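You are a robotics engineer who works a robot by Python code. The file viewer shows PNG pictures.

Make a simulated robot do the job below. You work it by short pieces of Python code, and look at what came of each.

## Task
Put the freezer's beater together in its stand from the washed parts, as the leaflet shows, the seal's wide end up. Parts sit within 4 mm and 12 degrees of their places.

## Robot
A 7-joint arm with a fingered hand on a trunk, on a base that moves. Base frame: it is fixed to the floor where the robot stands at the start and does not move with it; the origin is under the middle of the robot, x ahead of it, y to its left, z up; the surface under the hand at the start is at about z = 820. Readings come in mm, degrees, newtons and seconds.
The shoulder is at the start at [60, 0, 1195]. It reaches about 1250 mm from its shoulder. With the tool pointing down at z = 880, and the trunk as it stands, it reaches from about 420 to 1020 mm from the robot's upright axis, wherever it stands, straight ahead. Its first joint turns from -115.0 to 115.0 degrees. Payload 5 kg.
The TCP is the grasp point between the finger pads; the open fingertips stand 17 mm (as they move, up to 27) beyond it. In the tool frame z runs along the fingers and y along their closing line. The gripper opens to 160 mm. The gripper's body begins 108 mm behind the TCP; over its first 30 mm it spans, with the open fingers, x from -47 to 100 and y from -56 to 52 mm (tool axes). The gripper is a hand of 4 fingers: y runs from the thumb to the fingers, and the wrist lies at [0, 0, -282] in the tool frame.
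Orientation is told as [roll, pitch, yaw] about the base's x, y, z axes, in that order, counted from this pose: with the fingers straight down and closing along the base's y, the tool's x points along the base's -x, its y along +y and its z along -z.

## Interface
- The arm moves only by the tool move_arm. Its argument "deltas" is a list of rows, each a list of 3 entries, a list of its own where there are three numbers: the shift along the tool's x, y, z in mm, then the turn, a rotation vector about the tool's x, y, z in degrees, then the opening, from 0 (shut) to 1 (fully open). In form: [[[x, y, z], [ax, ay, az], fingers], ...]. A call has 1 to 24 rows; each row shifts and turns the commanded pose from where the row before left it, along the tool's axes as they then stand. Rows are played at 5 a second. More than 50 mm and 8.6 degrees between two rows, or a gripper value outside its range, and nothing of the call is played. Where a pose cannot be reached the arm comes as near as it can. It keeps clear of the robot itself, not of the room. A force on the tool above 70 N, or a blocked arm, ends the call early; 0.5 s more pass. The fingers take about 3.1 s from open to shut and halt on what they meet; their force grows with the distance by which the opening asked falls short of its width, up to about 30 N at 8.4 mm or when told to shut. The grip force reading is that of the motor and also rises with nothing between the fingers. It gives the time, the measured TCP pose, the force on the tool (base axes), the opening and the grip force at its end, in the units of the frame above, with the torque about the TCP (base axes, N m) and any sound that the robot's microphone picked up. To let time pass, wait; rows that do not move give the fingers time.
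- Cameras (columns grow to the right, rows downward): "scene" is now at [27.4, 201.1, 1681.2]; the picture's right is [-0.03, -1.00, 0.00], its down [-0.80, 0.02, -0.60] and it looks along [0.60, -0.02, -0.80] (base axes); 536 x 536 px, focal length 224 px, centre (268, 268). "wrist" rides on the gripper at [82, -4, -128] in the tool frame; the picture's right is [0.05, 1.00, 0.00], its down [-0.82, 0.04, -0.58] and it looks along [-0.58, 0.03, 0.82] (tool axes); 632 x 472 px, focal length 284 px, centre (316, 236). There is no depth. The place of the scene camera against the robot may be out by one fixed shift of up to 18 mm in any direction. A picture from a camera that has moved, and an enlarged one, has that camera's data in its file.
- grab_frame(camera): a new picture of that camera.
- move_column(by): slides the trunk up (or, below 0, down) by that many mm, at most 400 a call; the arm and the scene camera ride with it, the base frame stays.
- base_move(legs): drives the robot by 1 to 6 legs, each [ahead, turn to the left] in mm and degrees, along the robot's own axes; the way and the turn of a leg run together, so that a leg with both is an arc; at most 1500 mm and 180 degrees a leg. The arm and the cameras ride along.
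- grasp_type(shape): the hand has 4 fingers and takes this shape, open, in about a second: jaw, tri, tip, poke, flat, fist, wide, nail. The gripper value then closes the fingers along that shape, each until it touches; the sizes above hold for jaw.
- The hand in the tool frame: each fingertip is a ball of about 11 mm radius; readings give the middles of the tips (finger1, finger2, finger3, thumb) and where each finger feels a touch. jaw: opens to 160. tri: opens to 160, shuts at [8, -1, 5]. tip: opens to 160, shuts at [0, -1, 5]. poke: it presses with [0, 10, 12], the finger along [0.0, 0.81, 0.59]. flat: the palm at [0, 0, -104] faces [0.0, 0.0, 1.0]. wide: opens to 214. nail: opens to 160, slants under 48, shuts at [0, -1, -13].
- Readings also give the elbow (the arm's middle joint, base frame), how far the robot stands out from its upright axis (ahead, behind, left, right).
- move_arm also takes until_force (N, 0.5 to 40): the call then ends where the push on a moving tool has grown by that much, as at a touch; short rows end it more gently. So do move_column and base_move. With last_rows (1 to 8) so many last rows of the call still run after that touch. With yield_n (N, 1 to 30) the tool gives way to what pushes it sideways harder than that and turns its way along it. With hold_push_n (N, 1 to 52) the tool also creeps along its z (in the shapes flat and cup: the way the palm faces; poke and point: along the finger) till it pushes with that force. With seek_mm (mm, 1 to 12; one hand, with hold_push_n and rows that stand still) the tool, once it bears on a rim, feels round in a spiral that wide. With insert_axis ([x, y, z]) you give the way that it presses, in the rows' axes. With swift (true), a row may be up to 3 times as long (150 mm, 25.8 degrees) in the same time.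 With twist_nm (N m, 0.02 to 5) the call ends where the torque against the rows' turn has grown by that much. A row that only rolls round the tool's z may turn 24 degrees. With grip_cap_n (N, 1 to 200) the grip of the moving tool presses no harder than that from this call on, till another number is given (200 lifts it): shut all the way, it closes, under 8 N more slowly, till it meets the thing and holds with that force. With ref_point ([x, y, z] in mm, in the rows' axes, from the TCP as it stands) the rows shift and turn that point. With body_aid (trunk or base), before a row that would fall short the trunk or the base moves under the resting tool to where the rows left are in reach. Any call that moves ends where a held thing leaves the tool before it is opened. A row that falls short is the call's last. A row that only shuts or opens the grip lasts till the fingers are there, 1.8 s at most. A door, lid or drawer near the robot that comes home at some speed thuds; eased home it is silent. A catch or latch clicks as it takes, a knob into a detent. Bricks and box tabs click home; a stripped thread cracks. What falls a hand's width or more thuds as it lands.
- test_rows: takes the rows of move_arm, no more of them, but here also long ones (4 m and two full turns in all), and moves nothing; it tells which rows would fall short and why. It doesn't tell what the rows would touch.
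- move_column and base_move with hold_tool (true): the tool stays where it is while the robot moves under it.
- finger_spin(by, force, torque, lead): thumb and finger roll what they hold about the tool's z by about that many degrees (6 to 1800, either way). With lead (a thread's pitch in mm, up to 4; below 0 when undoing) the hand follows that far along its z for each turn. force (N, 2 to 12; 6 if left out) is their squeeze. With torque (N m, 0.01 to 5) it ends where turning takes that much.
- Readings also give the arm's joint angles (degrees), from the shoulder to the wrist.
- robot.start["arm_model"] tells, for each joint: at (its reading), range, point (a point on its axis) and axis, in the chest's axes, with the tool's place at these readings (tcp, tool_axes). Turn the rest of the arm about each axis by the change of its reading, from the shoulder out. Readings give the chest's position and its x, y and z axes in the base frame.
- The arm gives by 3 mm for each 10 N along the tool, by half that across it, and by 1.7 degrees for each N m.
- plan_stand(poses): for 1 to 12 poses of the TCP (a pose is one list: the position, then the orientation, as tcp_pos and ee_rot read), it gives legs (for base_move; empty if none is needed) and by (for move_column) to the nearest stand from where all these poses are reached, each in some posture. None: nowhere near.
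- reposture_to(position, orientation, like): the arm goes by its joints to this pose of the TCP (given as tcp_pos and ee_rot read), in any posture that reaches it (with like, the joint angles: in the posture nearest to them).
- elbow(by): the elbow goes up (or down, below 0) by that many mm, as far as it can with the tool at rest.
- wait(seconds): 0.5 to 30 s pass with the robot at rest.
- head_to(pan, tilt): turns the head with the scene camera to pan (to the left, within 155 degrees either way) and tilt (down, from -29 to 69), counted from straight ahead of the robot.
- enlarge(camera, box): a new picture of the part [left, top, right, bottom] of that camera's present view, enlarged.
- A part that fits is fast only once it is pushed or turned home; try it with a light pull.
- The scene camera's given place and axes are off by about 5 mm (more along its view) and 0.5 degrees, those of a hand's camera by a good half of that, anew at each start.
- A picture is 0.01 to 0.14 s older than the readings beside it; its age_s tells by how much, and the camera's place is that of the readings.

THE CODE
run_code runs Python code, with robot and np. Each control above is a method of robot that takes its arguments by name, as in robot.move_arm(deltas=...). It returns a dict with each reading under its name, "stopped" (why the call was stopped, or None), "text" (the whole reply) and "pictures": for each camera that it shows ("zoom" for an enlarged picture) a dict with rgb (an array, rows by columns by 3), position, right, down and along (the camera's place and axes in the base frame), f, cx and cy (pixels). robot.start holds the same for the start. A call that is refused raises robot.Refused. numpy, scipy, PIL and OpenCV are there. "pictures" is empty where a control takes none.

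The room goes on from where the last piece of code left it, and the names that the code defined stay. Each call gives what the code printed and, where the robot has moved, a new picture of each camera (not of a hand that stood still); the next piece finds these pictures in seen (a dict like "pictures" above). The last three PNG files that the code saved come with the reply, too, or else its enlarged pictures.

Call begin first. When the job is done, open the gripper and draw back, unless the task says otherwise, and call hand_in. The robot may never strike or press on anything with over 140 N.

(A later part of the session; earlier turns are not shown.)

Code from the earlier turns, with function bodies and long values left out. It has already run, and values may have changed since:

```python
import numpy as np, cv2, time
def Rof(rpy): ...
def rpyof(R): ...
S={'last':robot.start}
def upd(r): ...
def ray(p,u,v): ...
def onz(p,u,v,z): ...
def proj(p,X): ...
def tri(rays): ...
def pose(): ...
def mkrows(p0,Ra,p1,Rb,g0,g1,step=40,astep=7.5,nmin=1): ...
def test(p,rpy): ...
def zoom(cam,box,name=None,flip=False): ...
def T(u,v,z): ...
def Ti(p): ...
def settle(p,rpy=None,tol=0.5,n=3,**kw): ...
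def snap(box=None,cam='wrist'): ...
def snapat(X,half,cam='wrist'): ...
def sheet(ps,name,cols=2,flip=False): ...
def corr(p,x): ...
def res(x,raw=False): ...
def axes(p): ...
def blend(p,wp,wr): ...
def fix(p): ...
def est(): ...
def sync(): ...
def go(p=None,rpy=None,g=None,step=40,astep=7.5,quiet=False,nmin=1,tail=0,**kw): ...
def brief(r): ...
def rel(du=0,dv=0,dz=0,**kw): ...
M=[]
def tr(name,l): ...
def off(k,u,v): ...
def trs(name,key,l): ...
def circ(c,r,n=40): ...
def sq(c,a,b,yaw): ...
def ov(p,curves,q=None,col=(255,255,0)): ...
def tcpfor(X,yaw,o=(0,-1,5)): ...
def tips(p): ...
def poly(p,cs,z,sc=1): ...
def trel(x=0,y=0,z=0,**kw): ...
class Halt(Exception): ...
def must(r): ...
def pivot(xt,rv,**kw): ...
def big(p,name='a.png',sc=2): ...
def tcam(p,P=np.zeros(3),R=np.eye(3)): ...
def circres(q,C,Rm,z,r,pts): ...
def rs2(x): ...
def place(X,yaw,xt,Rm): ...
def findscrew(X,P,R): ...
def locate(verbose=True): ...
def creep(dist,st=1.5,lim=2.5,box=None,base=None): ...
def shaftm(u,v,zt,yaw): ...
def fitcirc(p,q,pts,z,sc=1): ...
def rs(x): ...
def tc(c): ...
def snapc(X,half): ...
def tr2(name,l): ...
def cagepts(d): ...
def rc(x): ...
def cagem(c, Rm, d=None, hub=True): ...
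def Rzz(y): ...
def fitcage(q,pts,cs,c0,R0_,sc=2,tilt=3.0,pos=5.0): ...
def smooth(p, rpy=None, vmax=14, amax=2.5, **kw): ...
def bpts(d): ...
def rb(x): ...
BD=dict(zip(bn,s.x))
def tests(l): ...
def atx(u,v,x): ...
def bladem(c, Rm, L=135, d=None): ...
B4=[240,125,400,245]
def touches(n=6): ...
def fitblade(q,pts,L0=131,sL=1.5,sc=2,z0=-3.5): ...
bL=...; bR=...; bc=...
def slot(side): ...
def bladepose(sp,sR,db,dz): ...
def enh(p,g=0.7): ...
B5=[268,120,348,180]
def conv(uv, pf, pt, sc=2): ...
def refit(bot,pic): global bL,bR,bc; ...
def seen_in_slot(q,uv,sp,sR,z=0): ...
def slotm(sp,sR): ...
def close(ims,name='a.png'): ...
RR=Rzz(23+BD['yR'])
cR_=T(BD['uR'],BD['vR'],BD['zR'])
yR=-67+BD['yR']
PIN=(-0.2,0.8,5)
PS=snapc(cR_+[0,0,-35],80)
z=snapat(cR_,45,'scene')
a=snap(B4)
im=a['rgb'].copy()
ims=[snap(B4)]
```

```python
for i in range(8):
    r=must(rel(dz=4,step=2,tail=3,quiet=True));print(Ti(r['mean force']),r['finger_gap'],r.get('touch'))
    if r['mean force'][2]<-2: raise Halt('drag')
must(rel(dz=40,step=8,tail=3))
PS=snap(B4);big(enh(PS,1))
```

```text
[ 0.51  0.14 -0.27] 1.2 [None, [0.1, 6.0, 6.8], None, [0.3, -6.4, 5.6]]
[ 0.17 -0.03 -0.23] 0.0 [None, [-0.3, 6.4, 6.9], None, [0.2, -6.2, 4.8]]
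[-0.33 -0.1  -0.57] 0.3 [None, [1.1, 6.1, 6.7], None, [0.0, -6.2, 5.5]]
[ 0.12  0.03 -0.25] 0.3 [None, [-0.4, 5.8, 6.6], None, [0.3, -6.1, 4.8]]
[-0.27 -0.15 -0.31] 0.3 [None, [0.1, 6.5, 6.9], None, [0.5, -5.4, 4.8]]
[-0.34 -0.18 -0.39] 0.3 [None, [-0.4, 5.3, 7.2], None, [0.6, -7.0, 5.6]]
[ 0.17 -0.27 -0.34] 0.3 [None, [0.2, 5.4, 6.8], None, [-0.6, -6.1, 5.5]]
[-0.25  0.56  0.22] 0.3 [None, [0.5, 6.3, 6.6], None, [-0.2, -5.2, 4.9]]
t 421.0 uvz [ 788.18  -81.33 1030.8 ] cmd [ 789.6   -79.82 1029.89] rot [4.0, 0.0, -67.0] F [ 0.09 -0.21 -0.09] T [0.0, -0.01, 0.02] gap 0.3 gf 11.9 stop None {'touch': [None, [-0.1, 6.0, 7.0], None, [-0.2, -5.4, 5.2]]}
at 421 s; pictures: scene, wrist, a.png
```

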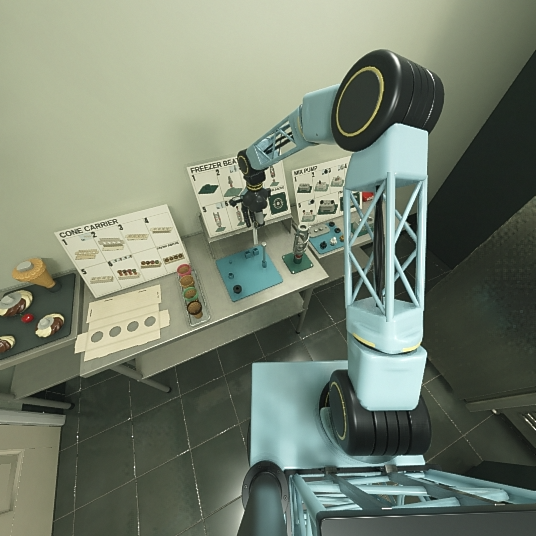

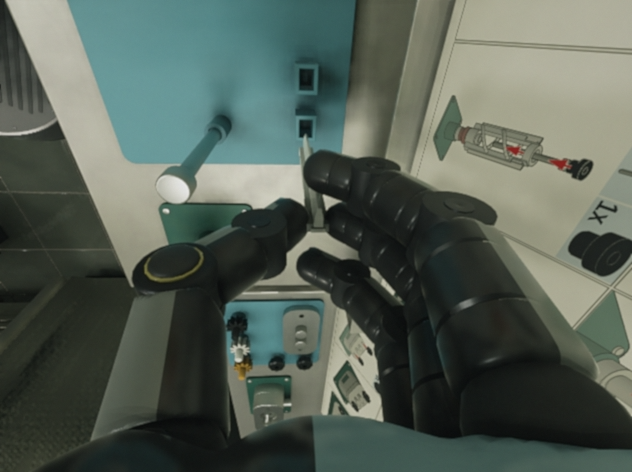

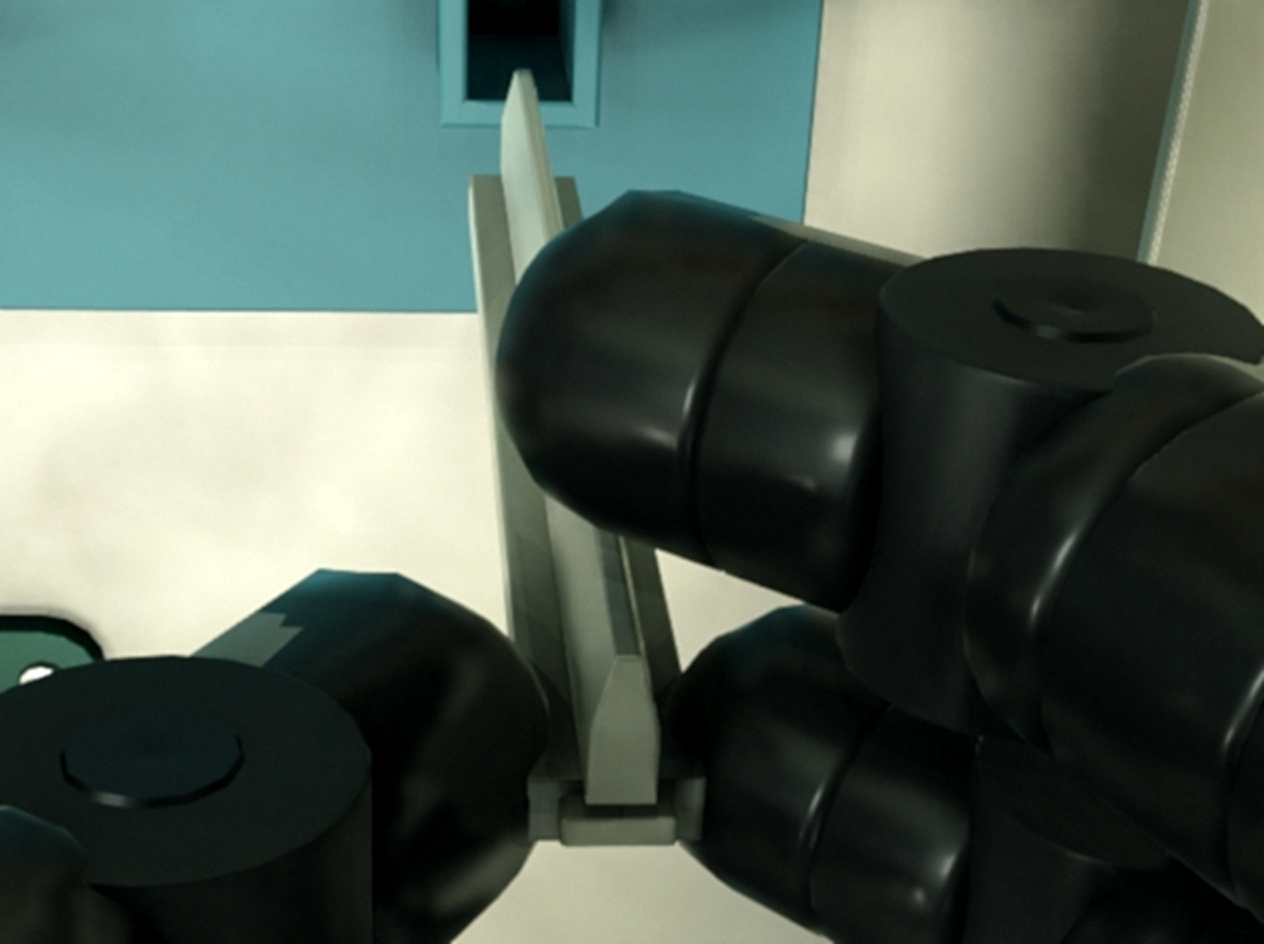

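```python
top={'tf-':(529,776),'tf+':(705,778),'tb-':(531,838),'tb+':(701,841),'ft':(628,655)}
def refit(bot,pic):
    global bc,bR,bL
    pts=dict(top);pts.update({k:conv(v,pic,PS) for k,v in bot.items()})
    bc,bR,bL=fitblade(tcam(PS),pts,L0=132,sL=0.3,z0=-3)
refit({'bf-':(472,175),'bf+':(575,177),'fb':(523,69)},PS)
sp=T(664.0,-219.4,1012.9);sR=Rzz(23.0)
p,R=bladepose(sp,sR,15,50);print(Ti(p),rpyof(R))
smooth(T(785,-80,1195),vmax=22)
smooth(p+[0,0,5],R,vmax=20)
p,R=bladepose(sp,sR,8,16);smooth(p,R,vmax=6);upd(robot.wait(seconds=2))
P,R=locate()
PS2=snap(B5)
big(ov(enh(PS2,1),slotm(sp,sR)+bladem(P+R@bc,R@bR,bL)[1:2],tcam(PS2,P,R),(255,0,0)),'b.png');big(enh(PS2,1),'a.png')
z=snapat(sp,30,'scene');big(z,'c.png',1.5)
```

```text
blade [ -2.23   0.82  -3.83   4.05  -0.84  -0.88 131.99   2.87] res [ 0.64  1.22  0.01 -0.35 -1.17  0.42 -0.36 -1.83  0.71  0.37 -0.01 -0.44 -0.36 -0.57  0.53  1.06 -0.02 -0.27 -0.83]
[ 663.49 -202.1  1191.05] [  4.04   0.87 -67.85]
t 423.7 uvz [ 785.54  -78.58 1194.9 ] cmd [ 785.  -80. 1195.] rot [4.1, 0.0, -67.0] F [-0.07  0.35  0.1 ] T [0.03, 0.01, 0.02] gap 0.3 gf 11.7 stop None {'touch': [None, [-0.7, 5.7, 7.5], None, [0.2, -6.5, 4.4]]}
t 426.9 uvz [ 663.31 -203.01 1196.  ] cmd [ 663.49 -202.1  1196.05] rot [3.8, 0.9, -67.9] F [-0.03  1.21 -0.7 ] T [0.0, -0.01, 0.0] gap 0.3 gf 11.5 stop None {'touch': [None, [-0.1, 6.2, 6.3], None, [-0.1, -5.9, 4.3]]}
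t 429.2 uvz [ 661.12 -208.93 1158.  ] cmd [ 663.49 -209.1  1157.05] rot [3.7, 0.9, -67.9] F [ 0.47  1.1  -0.2 ] T [0.05, 0.02, 0.02] gap 0.3 gf 12.3 stop None {'touch': [None, [-1.0, 5.7, 6.2], None, [-0.4, -5.7, 5.5]]}
locate n 3 d uvz [-2.    1.17  0.47] rot [0.08 0.19 0.01] res [-0.26  0.44 -0.18 -0.22  0.06 -0.3 ]
at 431 s; pictures: scene, wrist, b.png, a.png, c.png
```

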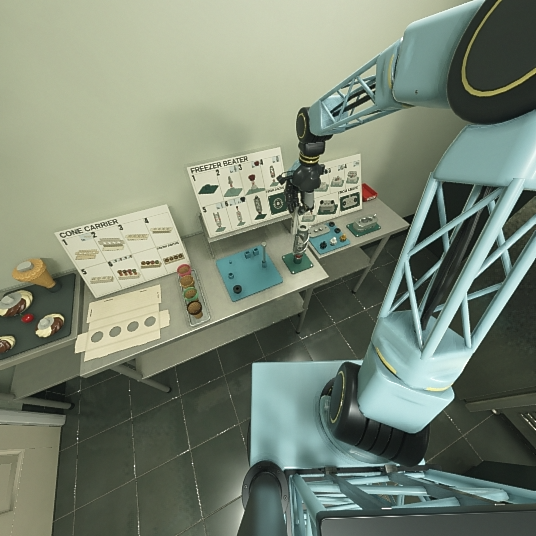

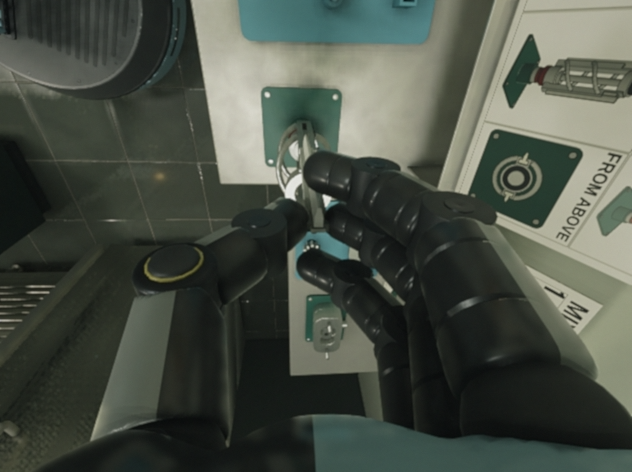

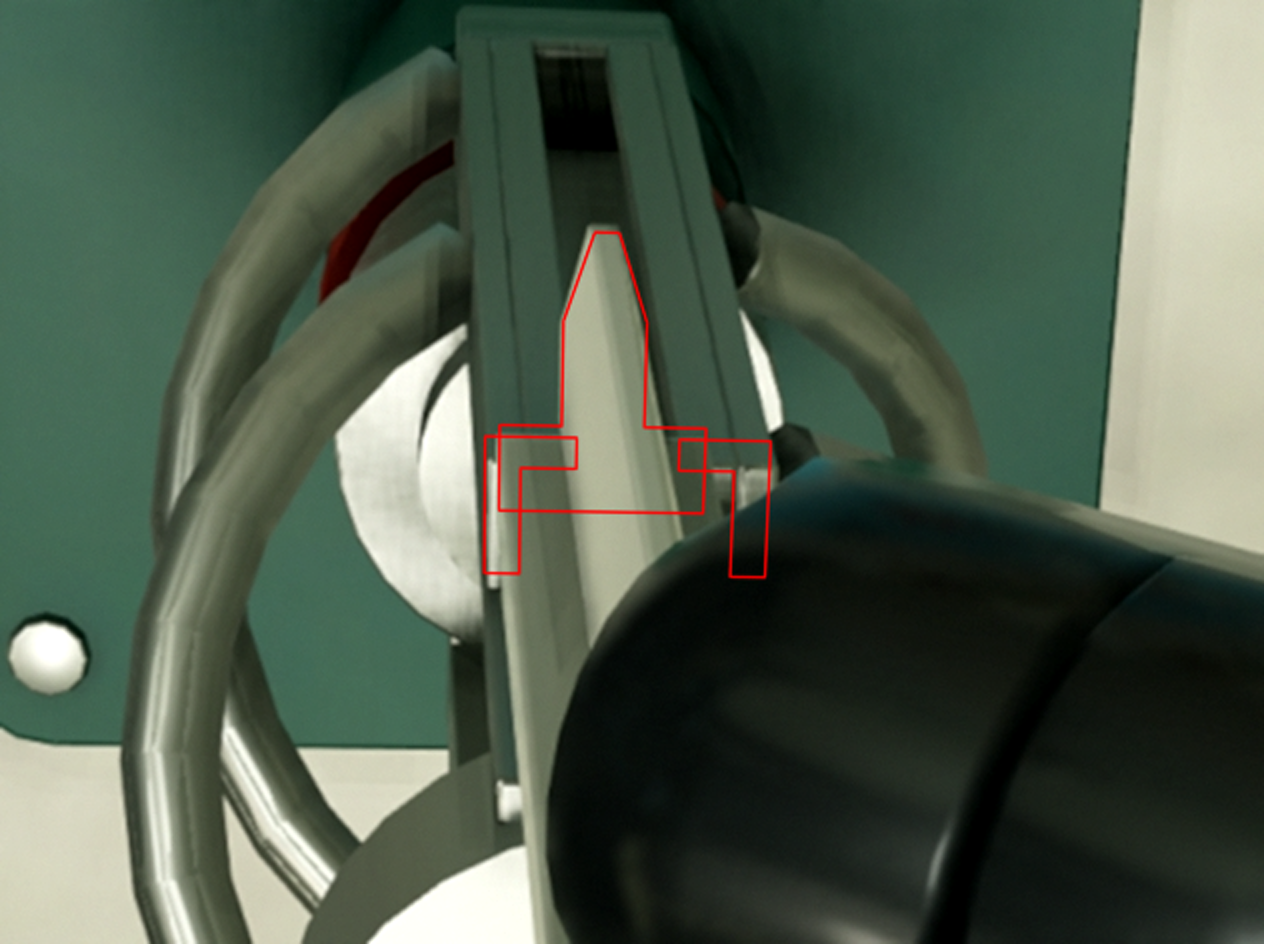

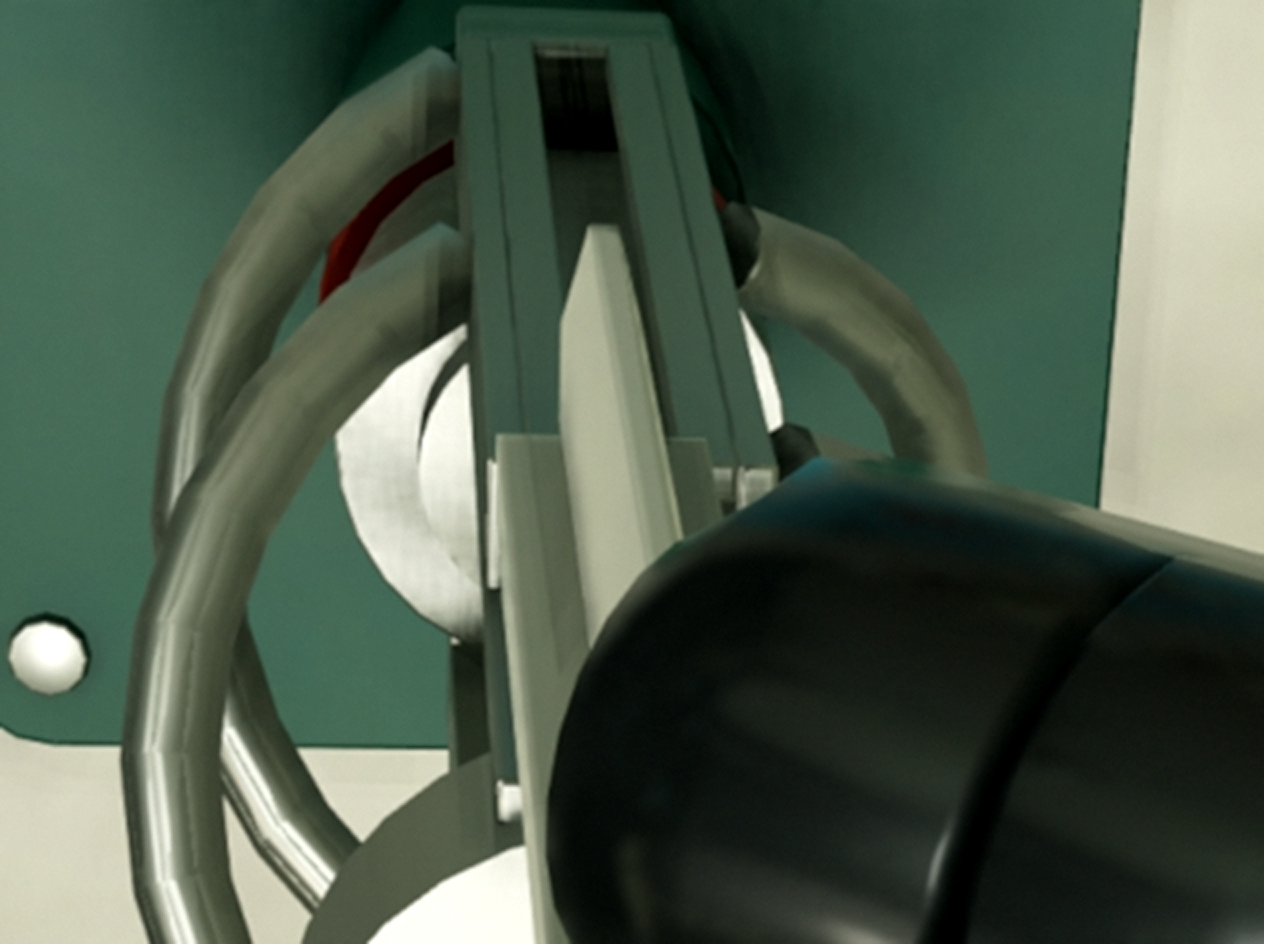

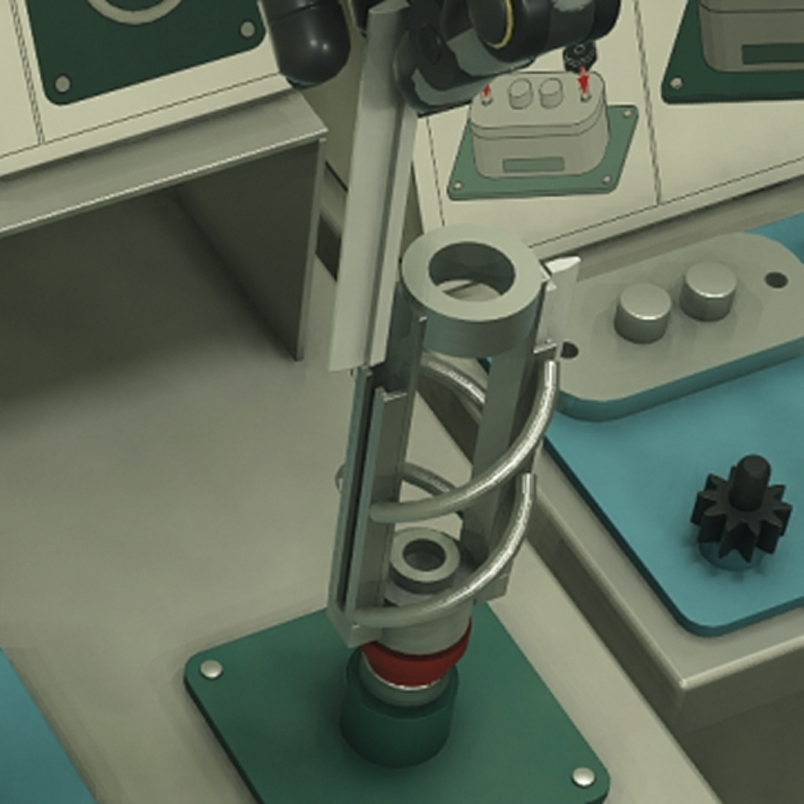

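```python
refit({'bf-':(496,434),'bf+':(707,439),'fb':(603,225)},PS2)
q=tcam(PS2,P,R)
a_,b_,c_=[seen_in_slot(q,uv,sp,sR) for uv in[(487,460),(776,469),(486,587)]];print(a_,b_,c_)
sp=sp+sR@np.array([(a_[0]+b_[0])/2,((a_[1]+b_[1])/2-8.56+c_[1])/2,0]);print(Ti(sp))
BB=bc-bR[:,2]*bL
cur=sR.T@(P+R@BB-sp);print('blade bottom',cur,'axes',(sR.T@R@bR))
smooth(S['cp']+sR@(np.array([0,1.0,6])-cur),vmax=3);upd(robot.wait(seconds=1))
PS2=snap(B5);big(enh(PS2,1),'a.png')
```

```text
blade [ -2.27   0.81  -3.78   4.08  -1.    -0.78 131.99   2.86] res [ 0.66  1.19 -0.03 -0.27 -1.21  0.44 -0.44 -1.72  0.84  0.23  0.84 -0.18 -0.82 -0.49  0.16  0.7  -0.05 -0.29 -0.78]
[-8.72  7.13  0.  ] [9.25 6.88 0.  ] [-8.73 -0.89  0.  ]
[ 664.26 -220.62 1012.9 ]
blade bottom [-2.77 10.18 16.42] axes [[ 1.  0.  0.]
 [-0.  1.  0.]
 [-0. -0.  1.]]
t 433.0 uvz [ 665.08 -218.54 1147.7 ] cmd [ 666.26 -218.28 1146.63] rot [3.7, 0.9, -67.9] F [-0.34 -0.29 -0.2 ] T [0.0, 0.0, -0.03] gap 0.3 gf 11.9 stop None {'touch': [None, [-0.1, 6.5, 6.1], None, [1.1, -6.0, 5.4]]}
at 434 s; pictures: scene, wrist, a.png
```

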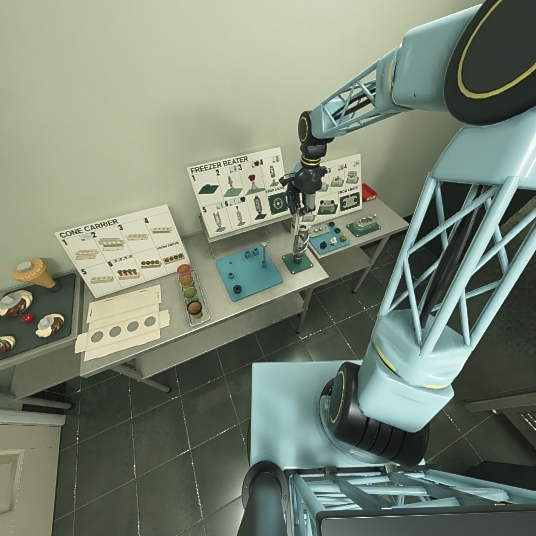

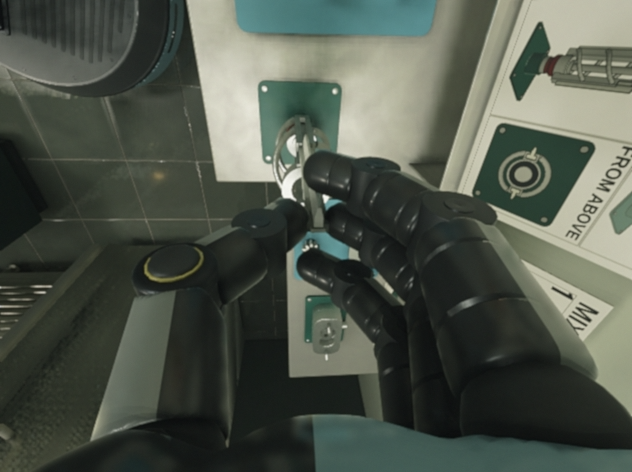

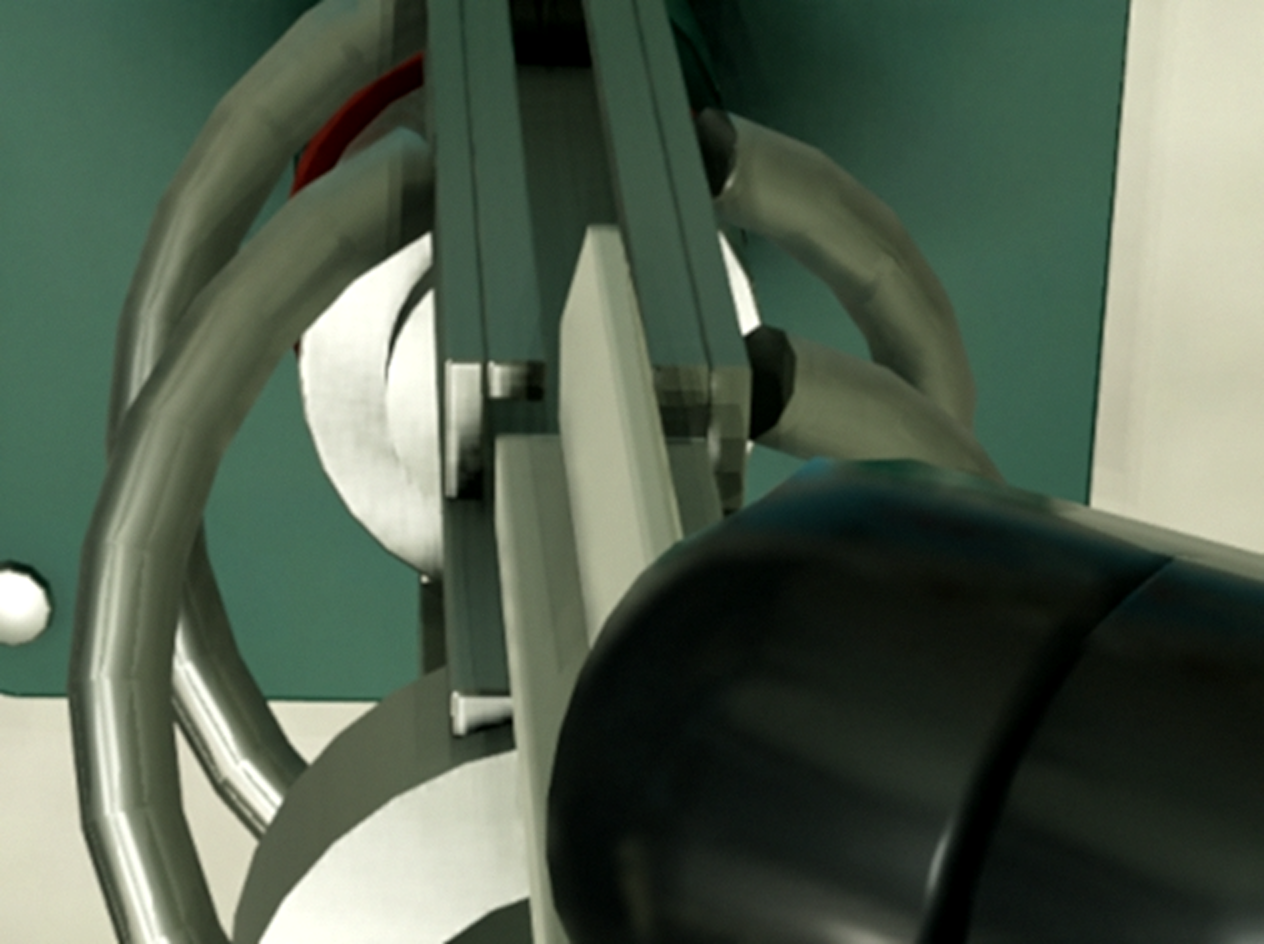

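```python
ims=creep(12,1,lim=1.2,box=B5)
close(ims[-9:])
```

```text
z 1145.6 F [ 0.1  -0.03 -0.39] T [0.02 0.02 0.02] gap 0.3 []
z 1144.6 F [ 0.   -0.12 -0.36] T [-0.04  0.04  0.01] gap 0.3 []
z 1143.6 F [-0.11 -0.08 -0.38] T [ 0.02  0.   -0.02] gap 0.3 []
z 1142.6 F [ 0.02 -0.32  0.1 ] T [-0.03  0.01  0.01] gap 0.3 []
z 1141.6 F [-0.07  0.19 -0.25] T [ 0.04 -0.02  0.  ] gap 0.3 []
z 1140.6 F [-0.03 -0.11 -0.19] T [-0.   -0.01  0.  ] gap 0.3 []
z 1139.6 F [-0.14 -0.26 -0.21] T [0.04 0.02 0.  ] gap 0.3 []
z 1138.6 F [-0.22  0.22 -0.42] T [-0.02  0.02  0.02] gap 0.3 []
z 1137.6 F [-0.07 -0.1  -0.12] T [ 0.    0.   -0.01] gap 0.3 []
z 1136.6 F [-0.14  0.22 -0.17] T [-0.04 -0.   -0.03] gap 0.3 []
z 1135.6 F [0.14 0.2  0.04] T [-0.   -0.01  0.01] gap 0.3 []
z 1134.6 F [ 0.3 -0.5 -0.1] T [ 0.   -0.02  0.01] gap 0.3 []
at 445 s; pictures: scene, wrist, a.png
```

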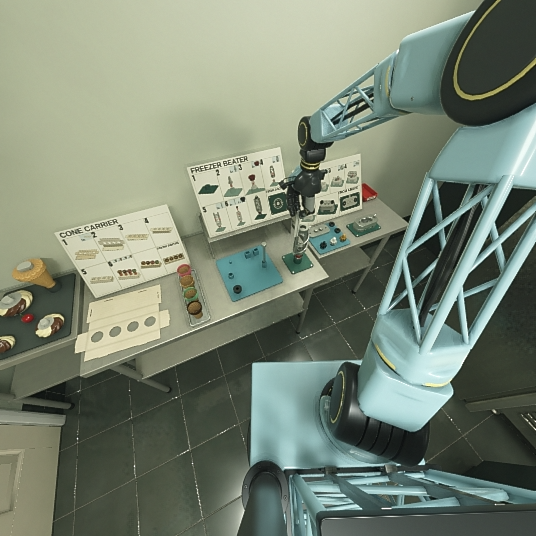

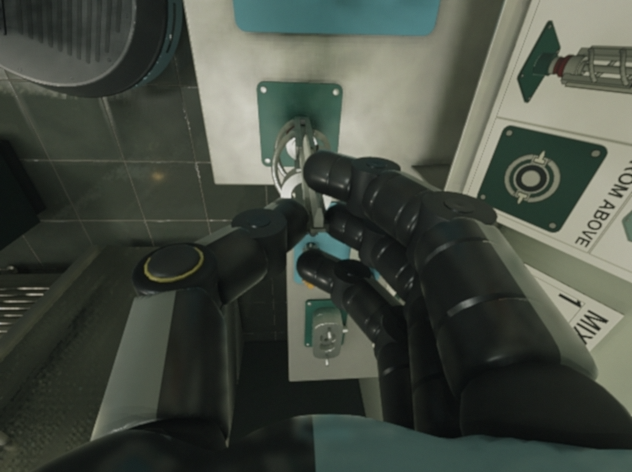

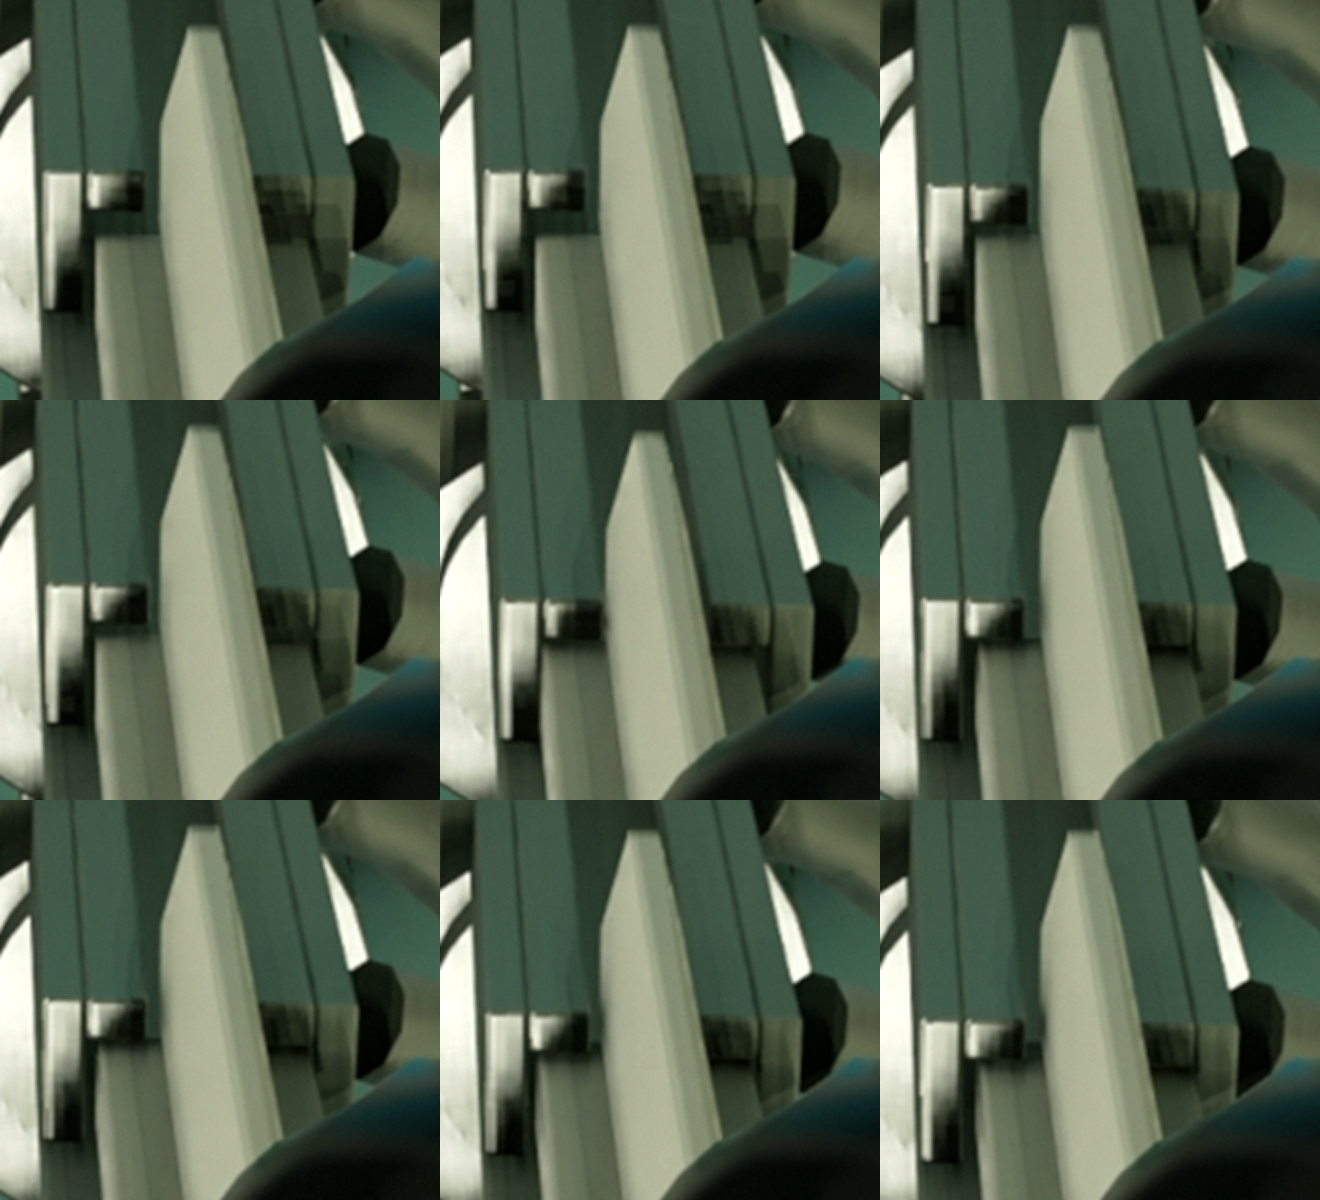

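```python
creep(S['cp'][2]-1071,5,lim=2)
creep(6,2,lim=1.3)
if S['cp'][2]>1072: raise Halt('stuck early')
r=go(g=0.13,tail=5)
must(rel(dz=15,step=5))
must(rel(dv=25,dz=15,step=8,tail=3,g=0.4))
P,R=locate()
PS=snap([226,120,406,255]);PS['cp'],PS['cR']=P,R
big(enh(PS,1))
z=snapat(sp+[0,0,-50],35,'scene');big(z,'b.png',1.5)
```

```text
z 1129.6 F [ 0.2  -0.06 -0.38] T [-0.02 -0.01  0.  ] gap 0.3 []
z 1124.6 F [-0.07 -0.42 -0.59] T [-0.04  0.03  0.01] gap 0.3 []
z 1119.6 F [ 0.46 -0.25 -0.27] T [-0.02  0.02  0.  ] gap 0.3 []
z 1114.6 F [ 0.06 -0.2  -0.33] T [ 0.01 -0.    0.03] gap 0.3 []
z 1109.6 F [ 0.24  0.03 -0.44] T [ 0.01 -0.   -0.02] gap 0.3 []
z 1104.6 F [ 0.13  0.01 -0.24] T [ 0.03 -0.01  0.05] gap 0.3 []
z 1099.6 F [-0.01  0.12 -0.11] T [-0.02  0.02 -0.01] gap 0.3 []
z 1094.6 F [ 0.06 -0.1  -0.23] T [0.02 0.03 0.02] gap 0.3 []
z 1089.6 F [ 0.14 -0.19 -0.33] T [-0.01 -0.03  0.01] gap 0.3 []
z 1084.6 F [ 0.21 -0.08 -0.32] T [ 0.03 -0.02  0.01] gap 0.3 []
z 1079.6 F [ 0.32  0.05 -0.25] T [ 0.03 -0.   -0.01] gap 0.3 []
z 1074.6 F [0.29 0.13 0.01] T [ 0.01 -0.03  0.02] gap 0.3 []
z 1071.0 F [ 0.04 -0.3  -0.19] T [ 0.01  0.01 -0.03] gap 0.3 []
z 1069.0 F [ 0.24 -0.15 -0.09] T [ 0.02 -0.01  0.  ] gap 0.3 []
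z 1067.0 F [ 0.04 -0.13 -0.44] T [ 0.01 -0.04 -0.03] gap 0.3 []
z 1065.0 F [-0.17 -0.44 -0.32] T [-0.01  0.03 -0.02] gap 0.3 []
t 463.2 uvz [ 663.97 -219.37 1066.  ] cmd [ 666.26 -218.28 1065.  ] rot [3.7, 0.9, -67.9] F [-0.13  0.11 -0.02] T [0.0, 0.07, -0.02] gap 21.2 gf 0.1 stop None {}
t 464.2 uvz [ 664.17 -220.43 1080.7 ] cmd [ 666.26 -218.28 1080.  ] rot [3.7, 0.9, -67.9] F [ 0.16  0.37 -0.1 ] T [0.01, -0.01, 0.0] gap 21.2 gf 0.0 stop None {}
t 465.7 uvz [ 663.86 -193.25 1094.9 ] cmd [ 666.26 -193.28 1095.  ] rot [3.7, 0.9, -67.9] F [-0.22  0.18 -0.17] T [0.0, 0.03, -0.05] gap 63.0 gf 0.0 stop None {}
locate n 3 d uvz [-2.57  1.    0.07] rot [0.06 0.2  0.01] res [-0.18  0.25 -0.1  -0.03 -0.16 -0.32]
at 466 s; pictures: scene, wrist, a.png, b.png
```

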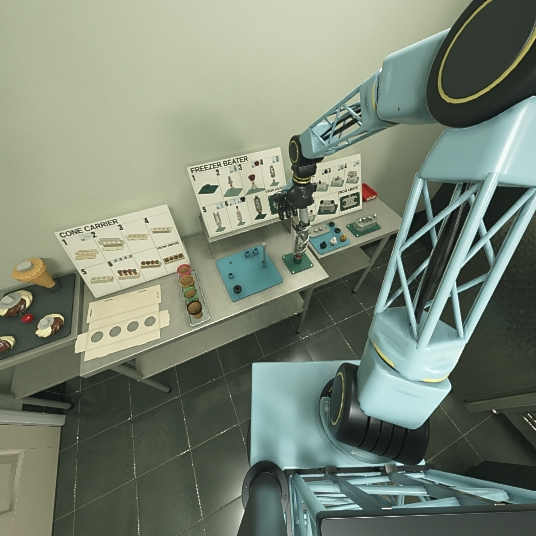

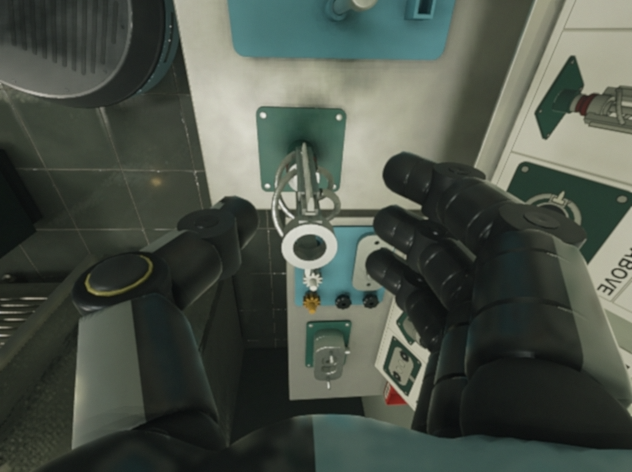

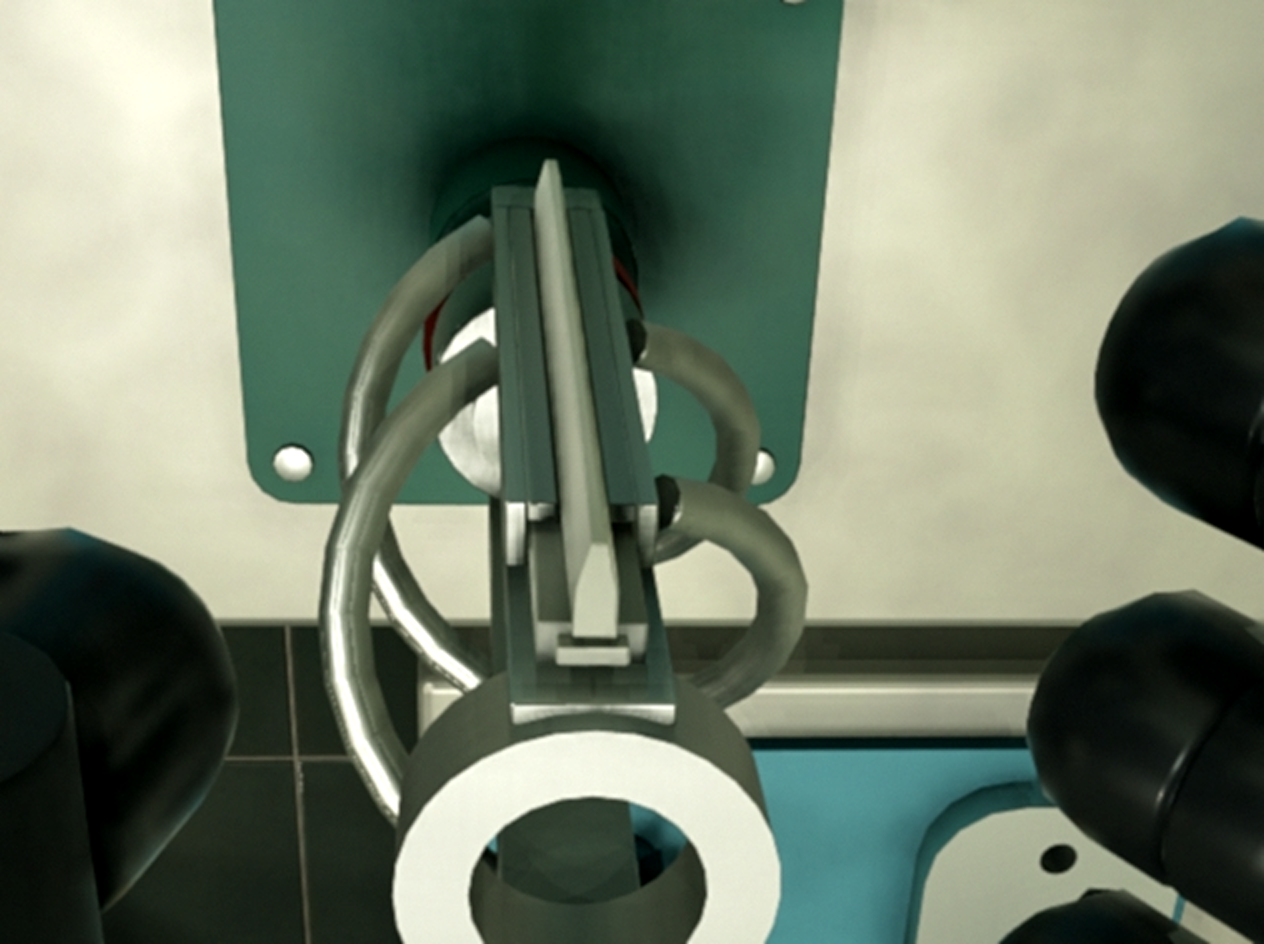

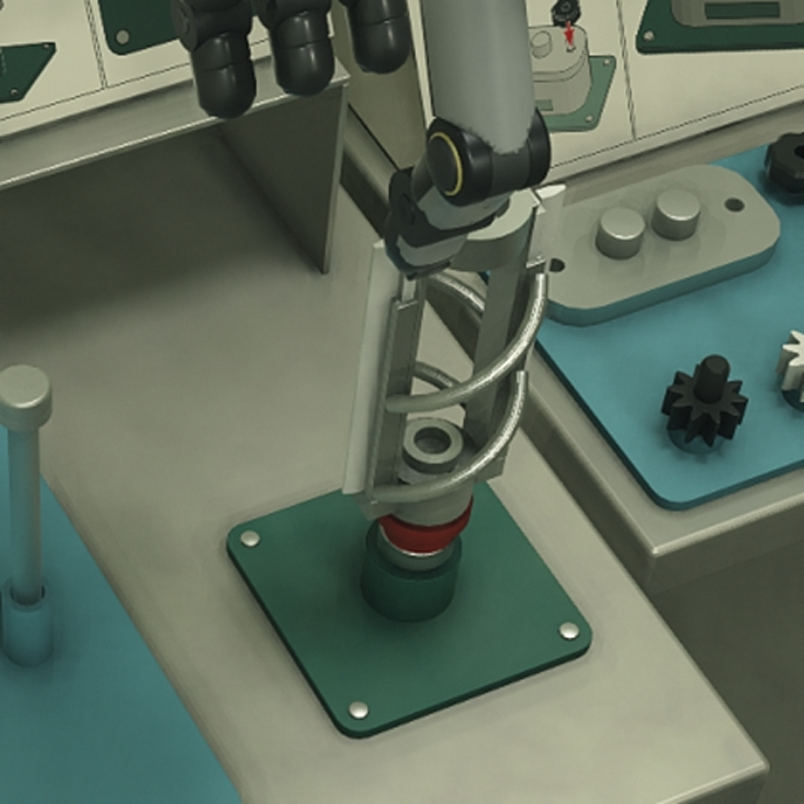

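```python
must(rel(dz=30,step=15))
must(go(T(640,-110,1125),[0,0,23],step=30))
r=upd(robot.grasp_type(shape='tip'));S['g']=1.0
must(go(T(660,-90,1050),g=0.36,tail=4))
PV=[snapc(T(703,-89,905),130)]
must(go(T(745,-85,1040),[0,5,23],tail=4));PV.append(snapc(T(703,-89,950),80))
must(go(T(690,-40,1030),[0,0,-22],tail=4));PV.append(snapc(T(703,-89,920),130))
must(go(T(615,82,1000),[0,0,-22],step=25))
must(go(T(605,96,915),[0,0,-22],step=15,until_force=4,tail=4));PV.append(snapc(T(619,82,850),70))
sheet(PV,'a.png')
z=snapat(T(660,0,880),50,'scene');big(z,'b.png',1.5)
```

```text
t 466.5 uvz [ 664.94 -194.04 1126.5 ] cmd [ 666.26 -193.28 1125.  ] rot [3.8, 0.9, -67.9] F [-0.3 -0.2 -0.9] T [-0.03, -0.02, 0.0] gap 63.0 gf 0.1 stop None {}
t 469.7 uvz [ 638.08 -110.94 1125.9 ] cmd [ 640. -110. 1125.] rot [0.0, 0.0, 23.3] F [-0.38 -0.38 -0.1 ] T [0.0, 0.02, 0.0] gap 63.0 gf 0.1 stop None {}
t 472.6 uvz [ 659.63  -89.34 1051.6 ] cmd [ 660.  -90. 1050.] rot [0.0, 0.0, 23.2] F [ 0.25  0.08 -0.39] T [0.0, 0.04, 0.0] gap 67.5 gf 1.5 stop None {}
t 474.3 uvz [ 743.18  -84.72 1039.3 ] cmd [ 745.  -85. 1040.] rot [-0.1, 5.1, 23.1] F [ 0.16 -0.11 -0.2 ] T [-0.01, 0.0, 0.01] gap 58.2 gf 0.0 stop None {}
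t 476.6 uvz [ 688.45  -39.87 1029.5 ] cmd [ 690.  -40. 1030.] rot [0.0, -0.1, -21.8] F [ 0.13  0.18 -0.14] T [0.0, 0.03, -0.02] gap 58.2 gf 0.0 stop None {}
t 478.3 uvz [ 611.53   82.19 1000.4 ] cmd [ 615.   82. 1000.] rot [-0.1, -0.2, -21.8] F [ 1.13 -0.15  0.8 ] T [-0.01, 0.01, 0.0] gap 58.2 gf 0.0 stop None {}
t 482.7 uvz [604.21  94.64 914.8 ] cmd [605.  96. 915.] rot [0.0, -0.1, -21.8] F [ 0.09  0.05 -0.22] T [0.02, -0.01, 0.0] gap 58.2 gf 0.0 stop None {}
at 483 s; pictures: scene, wrist, a.png, b.png
```

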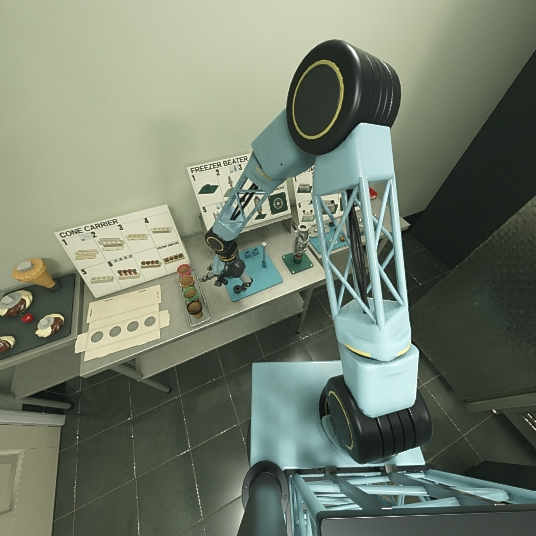

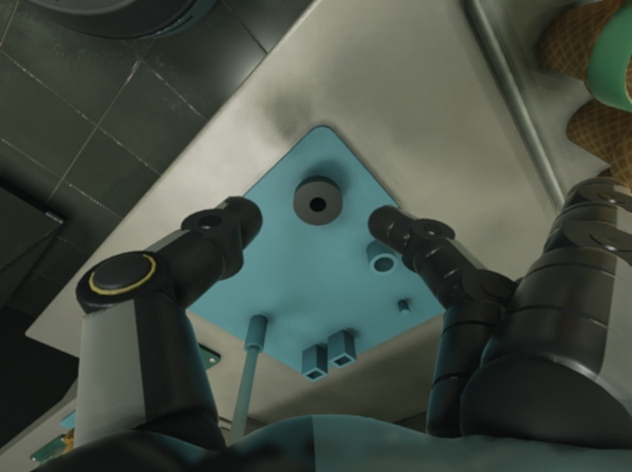

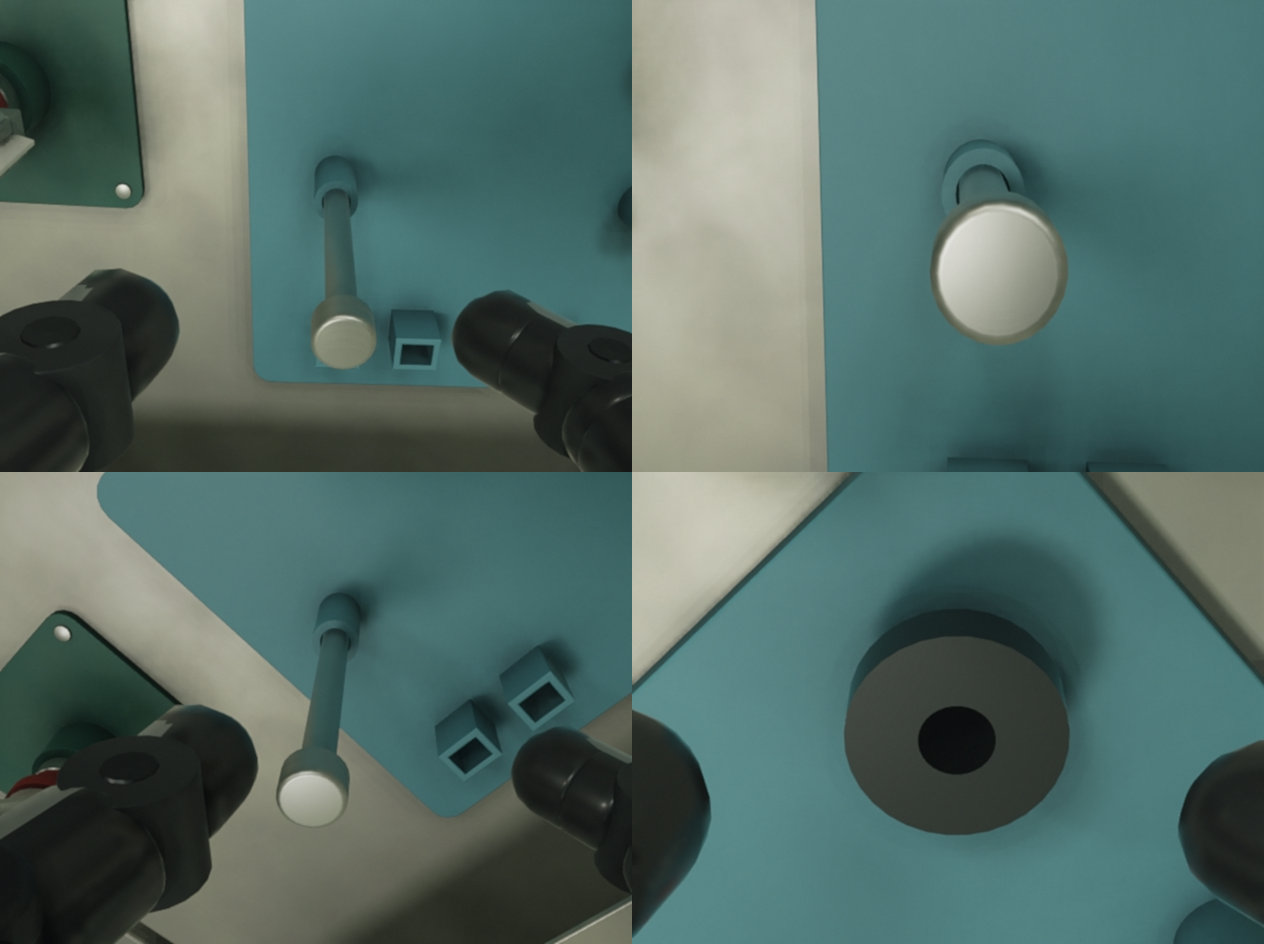

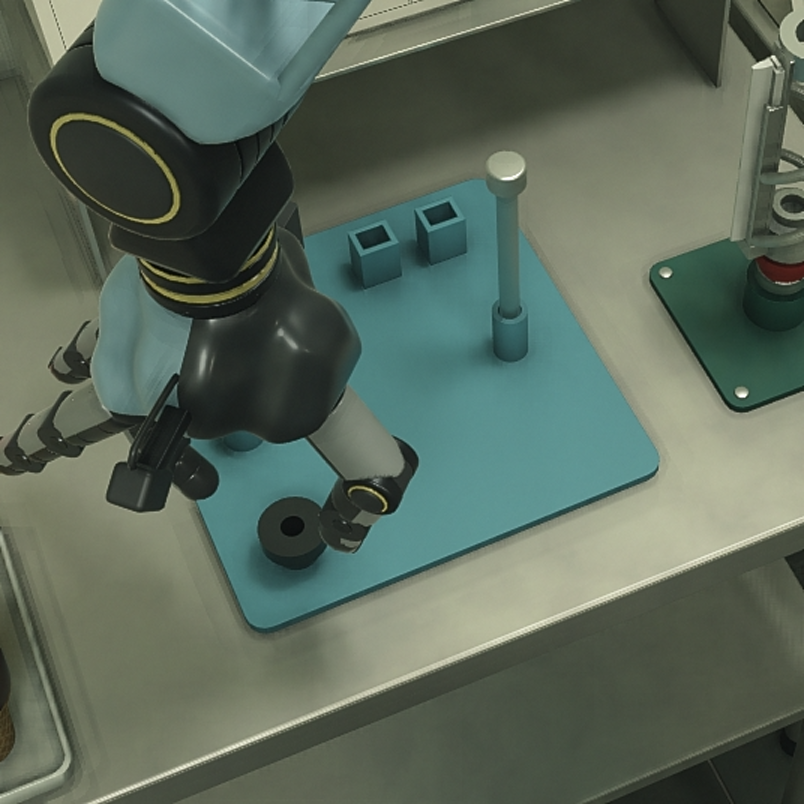

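```python
PT=tr2('pin top',[(PV[k],*off(k,*uv)) for k,uv in enumerate([(343,342),(1000,273),(312,799)])])
PH=tr2('holder top',[(PV[k],*off(k,*uv)) for k,uv in enumerate([(336,199),(984,190),(337,638)])])
print('head',fitcirc(0,tc(PV[1]),[off(1,*a) for a in[(931,272),(1068,272),(1000,200),(998,346)]],PT[2]-1))
X,e=tri([ray(fix(M[0]['cap']),381,158),ray(fix(M[2]['cap']),205,586-472),ray(fix(M[3]['cap']),1099-632,713-472),ray(tc(PV[3]),957-632,740-472)]);print(Ti(X),e)
CT=X
q=tc(PV[3])
cf=fitcirc(0,q,[off(3,*a) for a in[(844,735),(1070,735),(957,636),(957,835)]],X[2]);print(cf,fitcirc(0,q,[off(3,*a) for a in[(918,740),(996,740),(957,706),(957,774)]],X[2]))
for h in(10,12,14): print(h,np.linalg.norm(Ti(onz(q,957-632,608-472,X[2]-h))[:2]-cf[:2]))
for h in(12,14,16,18): print('head',h,np.linalg.norm(Ti(onz(tc(PV[0]),343,296,PT[2]-h))[:2]-Ti(PT)[:2]))
print('shank',np.linalg.norm(onz(tc(PV[0]),325,290,PT[2]-45)-onz(tc(PV[0]),356,290,PT[2]-45)))
```

```text
pin top [701.92 -81.19 987.19] [0.46 0.23 0.27]
holder top [702.28 -80.52 858.58] [0.15 0.08 0.17]
head [702.65 -81.27  11.11]
[619.38  83.03 858.08] [0.6139507276318746, 0.3471987233800005, 1.4261558054777086, 1.6791985191526415]
[620.48  84.29  18.88] [620.48  84.29   6.49]
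10 19.316383827760824
12 18.46073341263387
14 17.60513033106396
head 12 11.289607558497742
head 14 10.170264390499899
head 16 9.052750436202821
head 18 7.9378383006579405
shank 12.175252718210416
at 483 s; pictures: none, as the robot has not moved
```

```python
PIN=(-0.5,0.7,5);cb=T(620.3,84.1,858)
must(go(tcpfor(cb+[0,0,22],-22,PIN),g=0.33,step=12,until_force=4))
must(go(tcpfor(cb+[0,0,-5.8],-22,PIN),step=7,until_force=4,tail=3))
PS=snap([226,155,406,290]);PS['cp'],PS['cR']=S['cp'],S['cR']
big(ov(enh(PS,.8),[circ(cb,18.9),circ(cb,6.5),circ(cb-[0,0,11],18.9)],tc(PS)))
```

```text
t 484.7 uvz [616.91  82.84 885.9 ] cmd [619.45  83.96 885.  ] rot [0.0, -0.1, -21.8] F [-0.47  0.42 -0.7 ] T [-0.03, 0.01, 0.0] gap 52.1 gf 0.1 stop None {}
t 486.6 uvz [616.73  84.22 857.6 ] cmd [619.45  83.96 857.2 ] rot [-0.1, -0.1, -21.8] F [ 0.22 -0.04 -0.08] T [-0.04, -0.04, 0.02] gap 52.1 gf 0.0 stop None {}
at 487 s; pictures: scene, wrist, a.png
```

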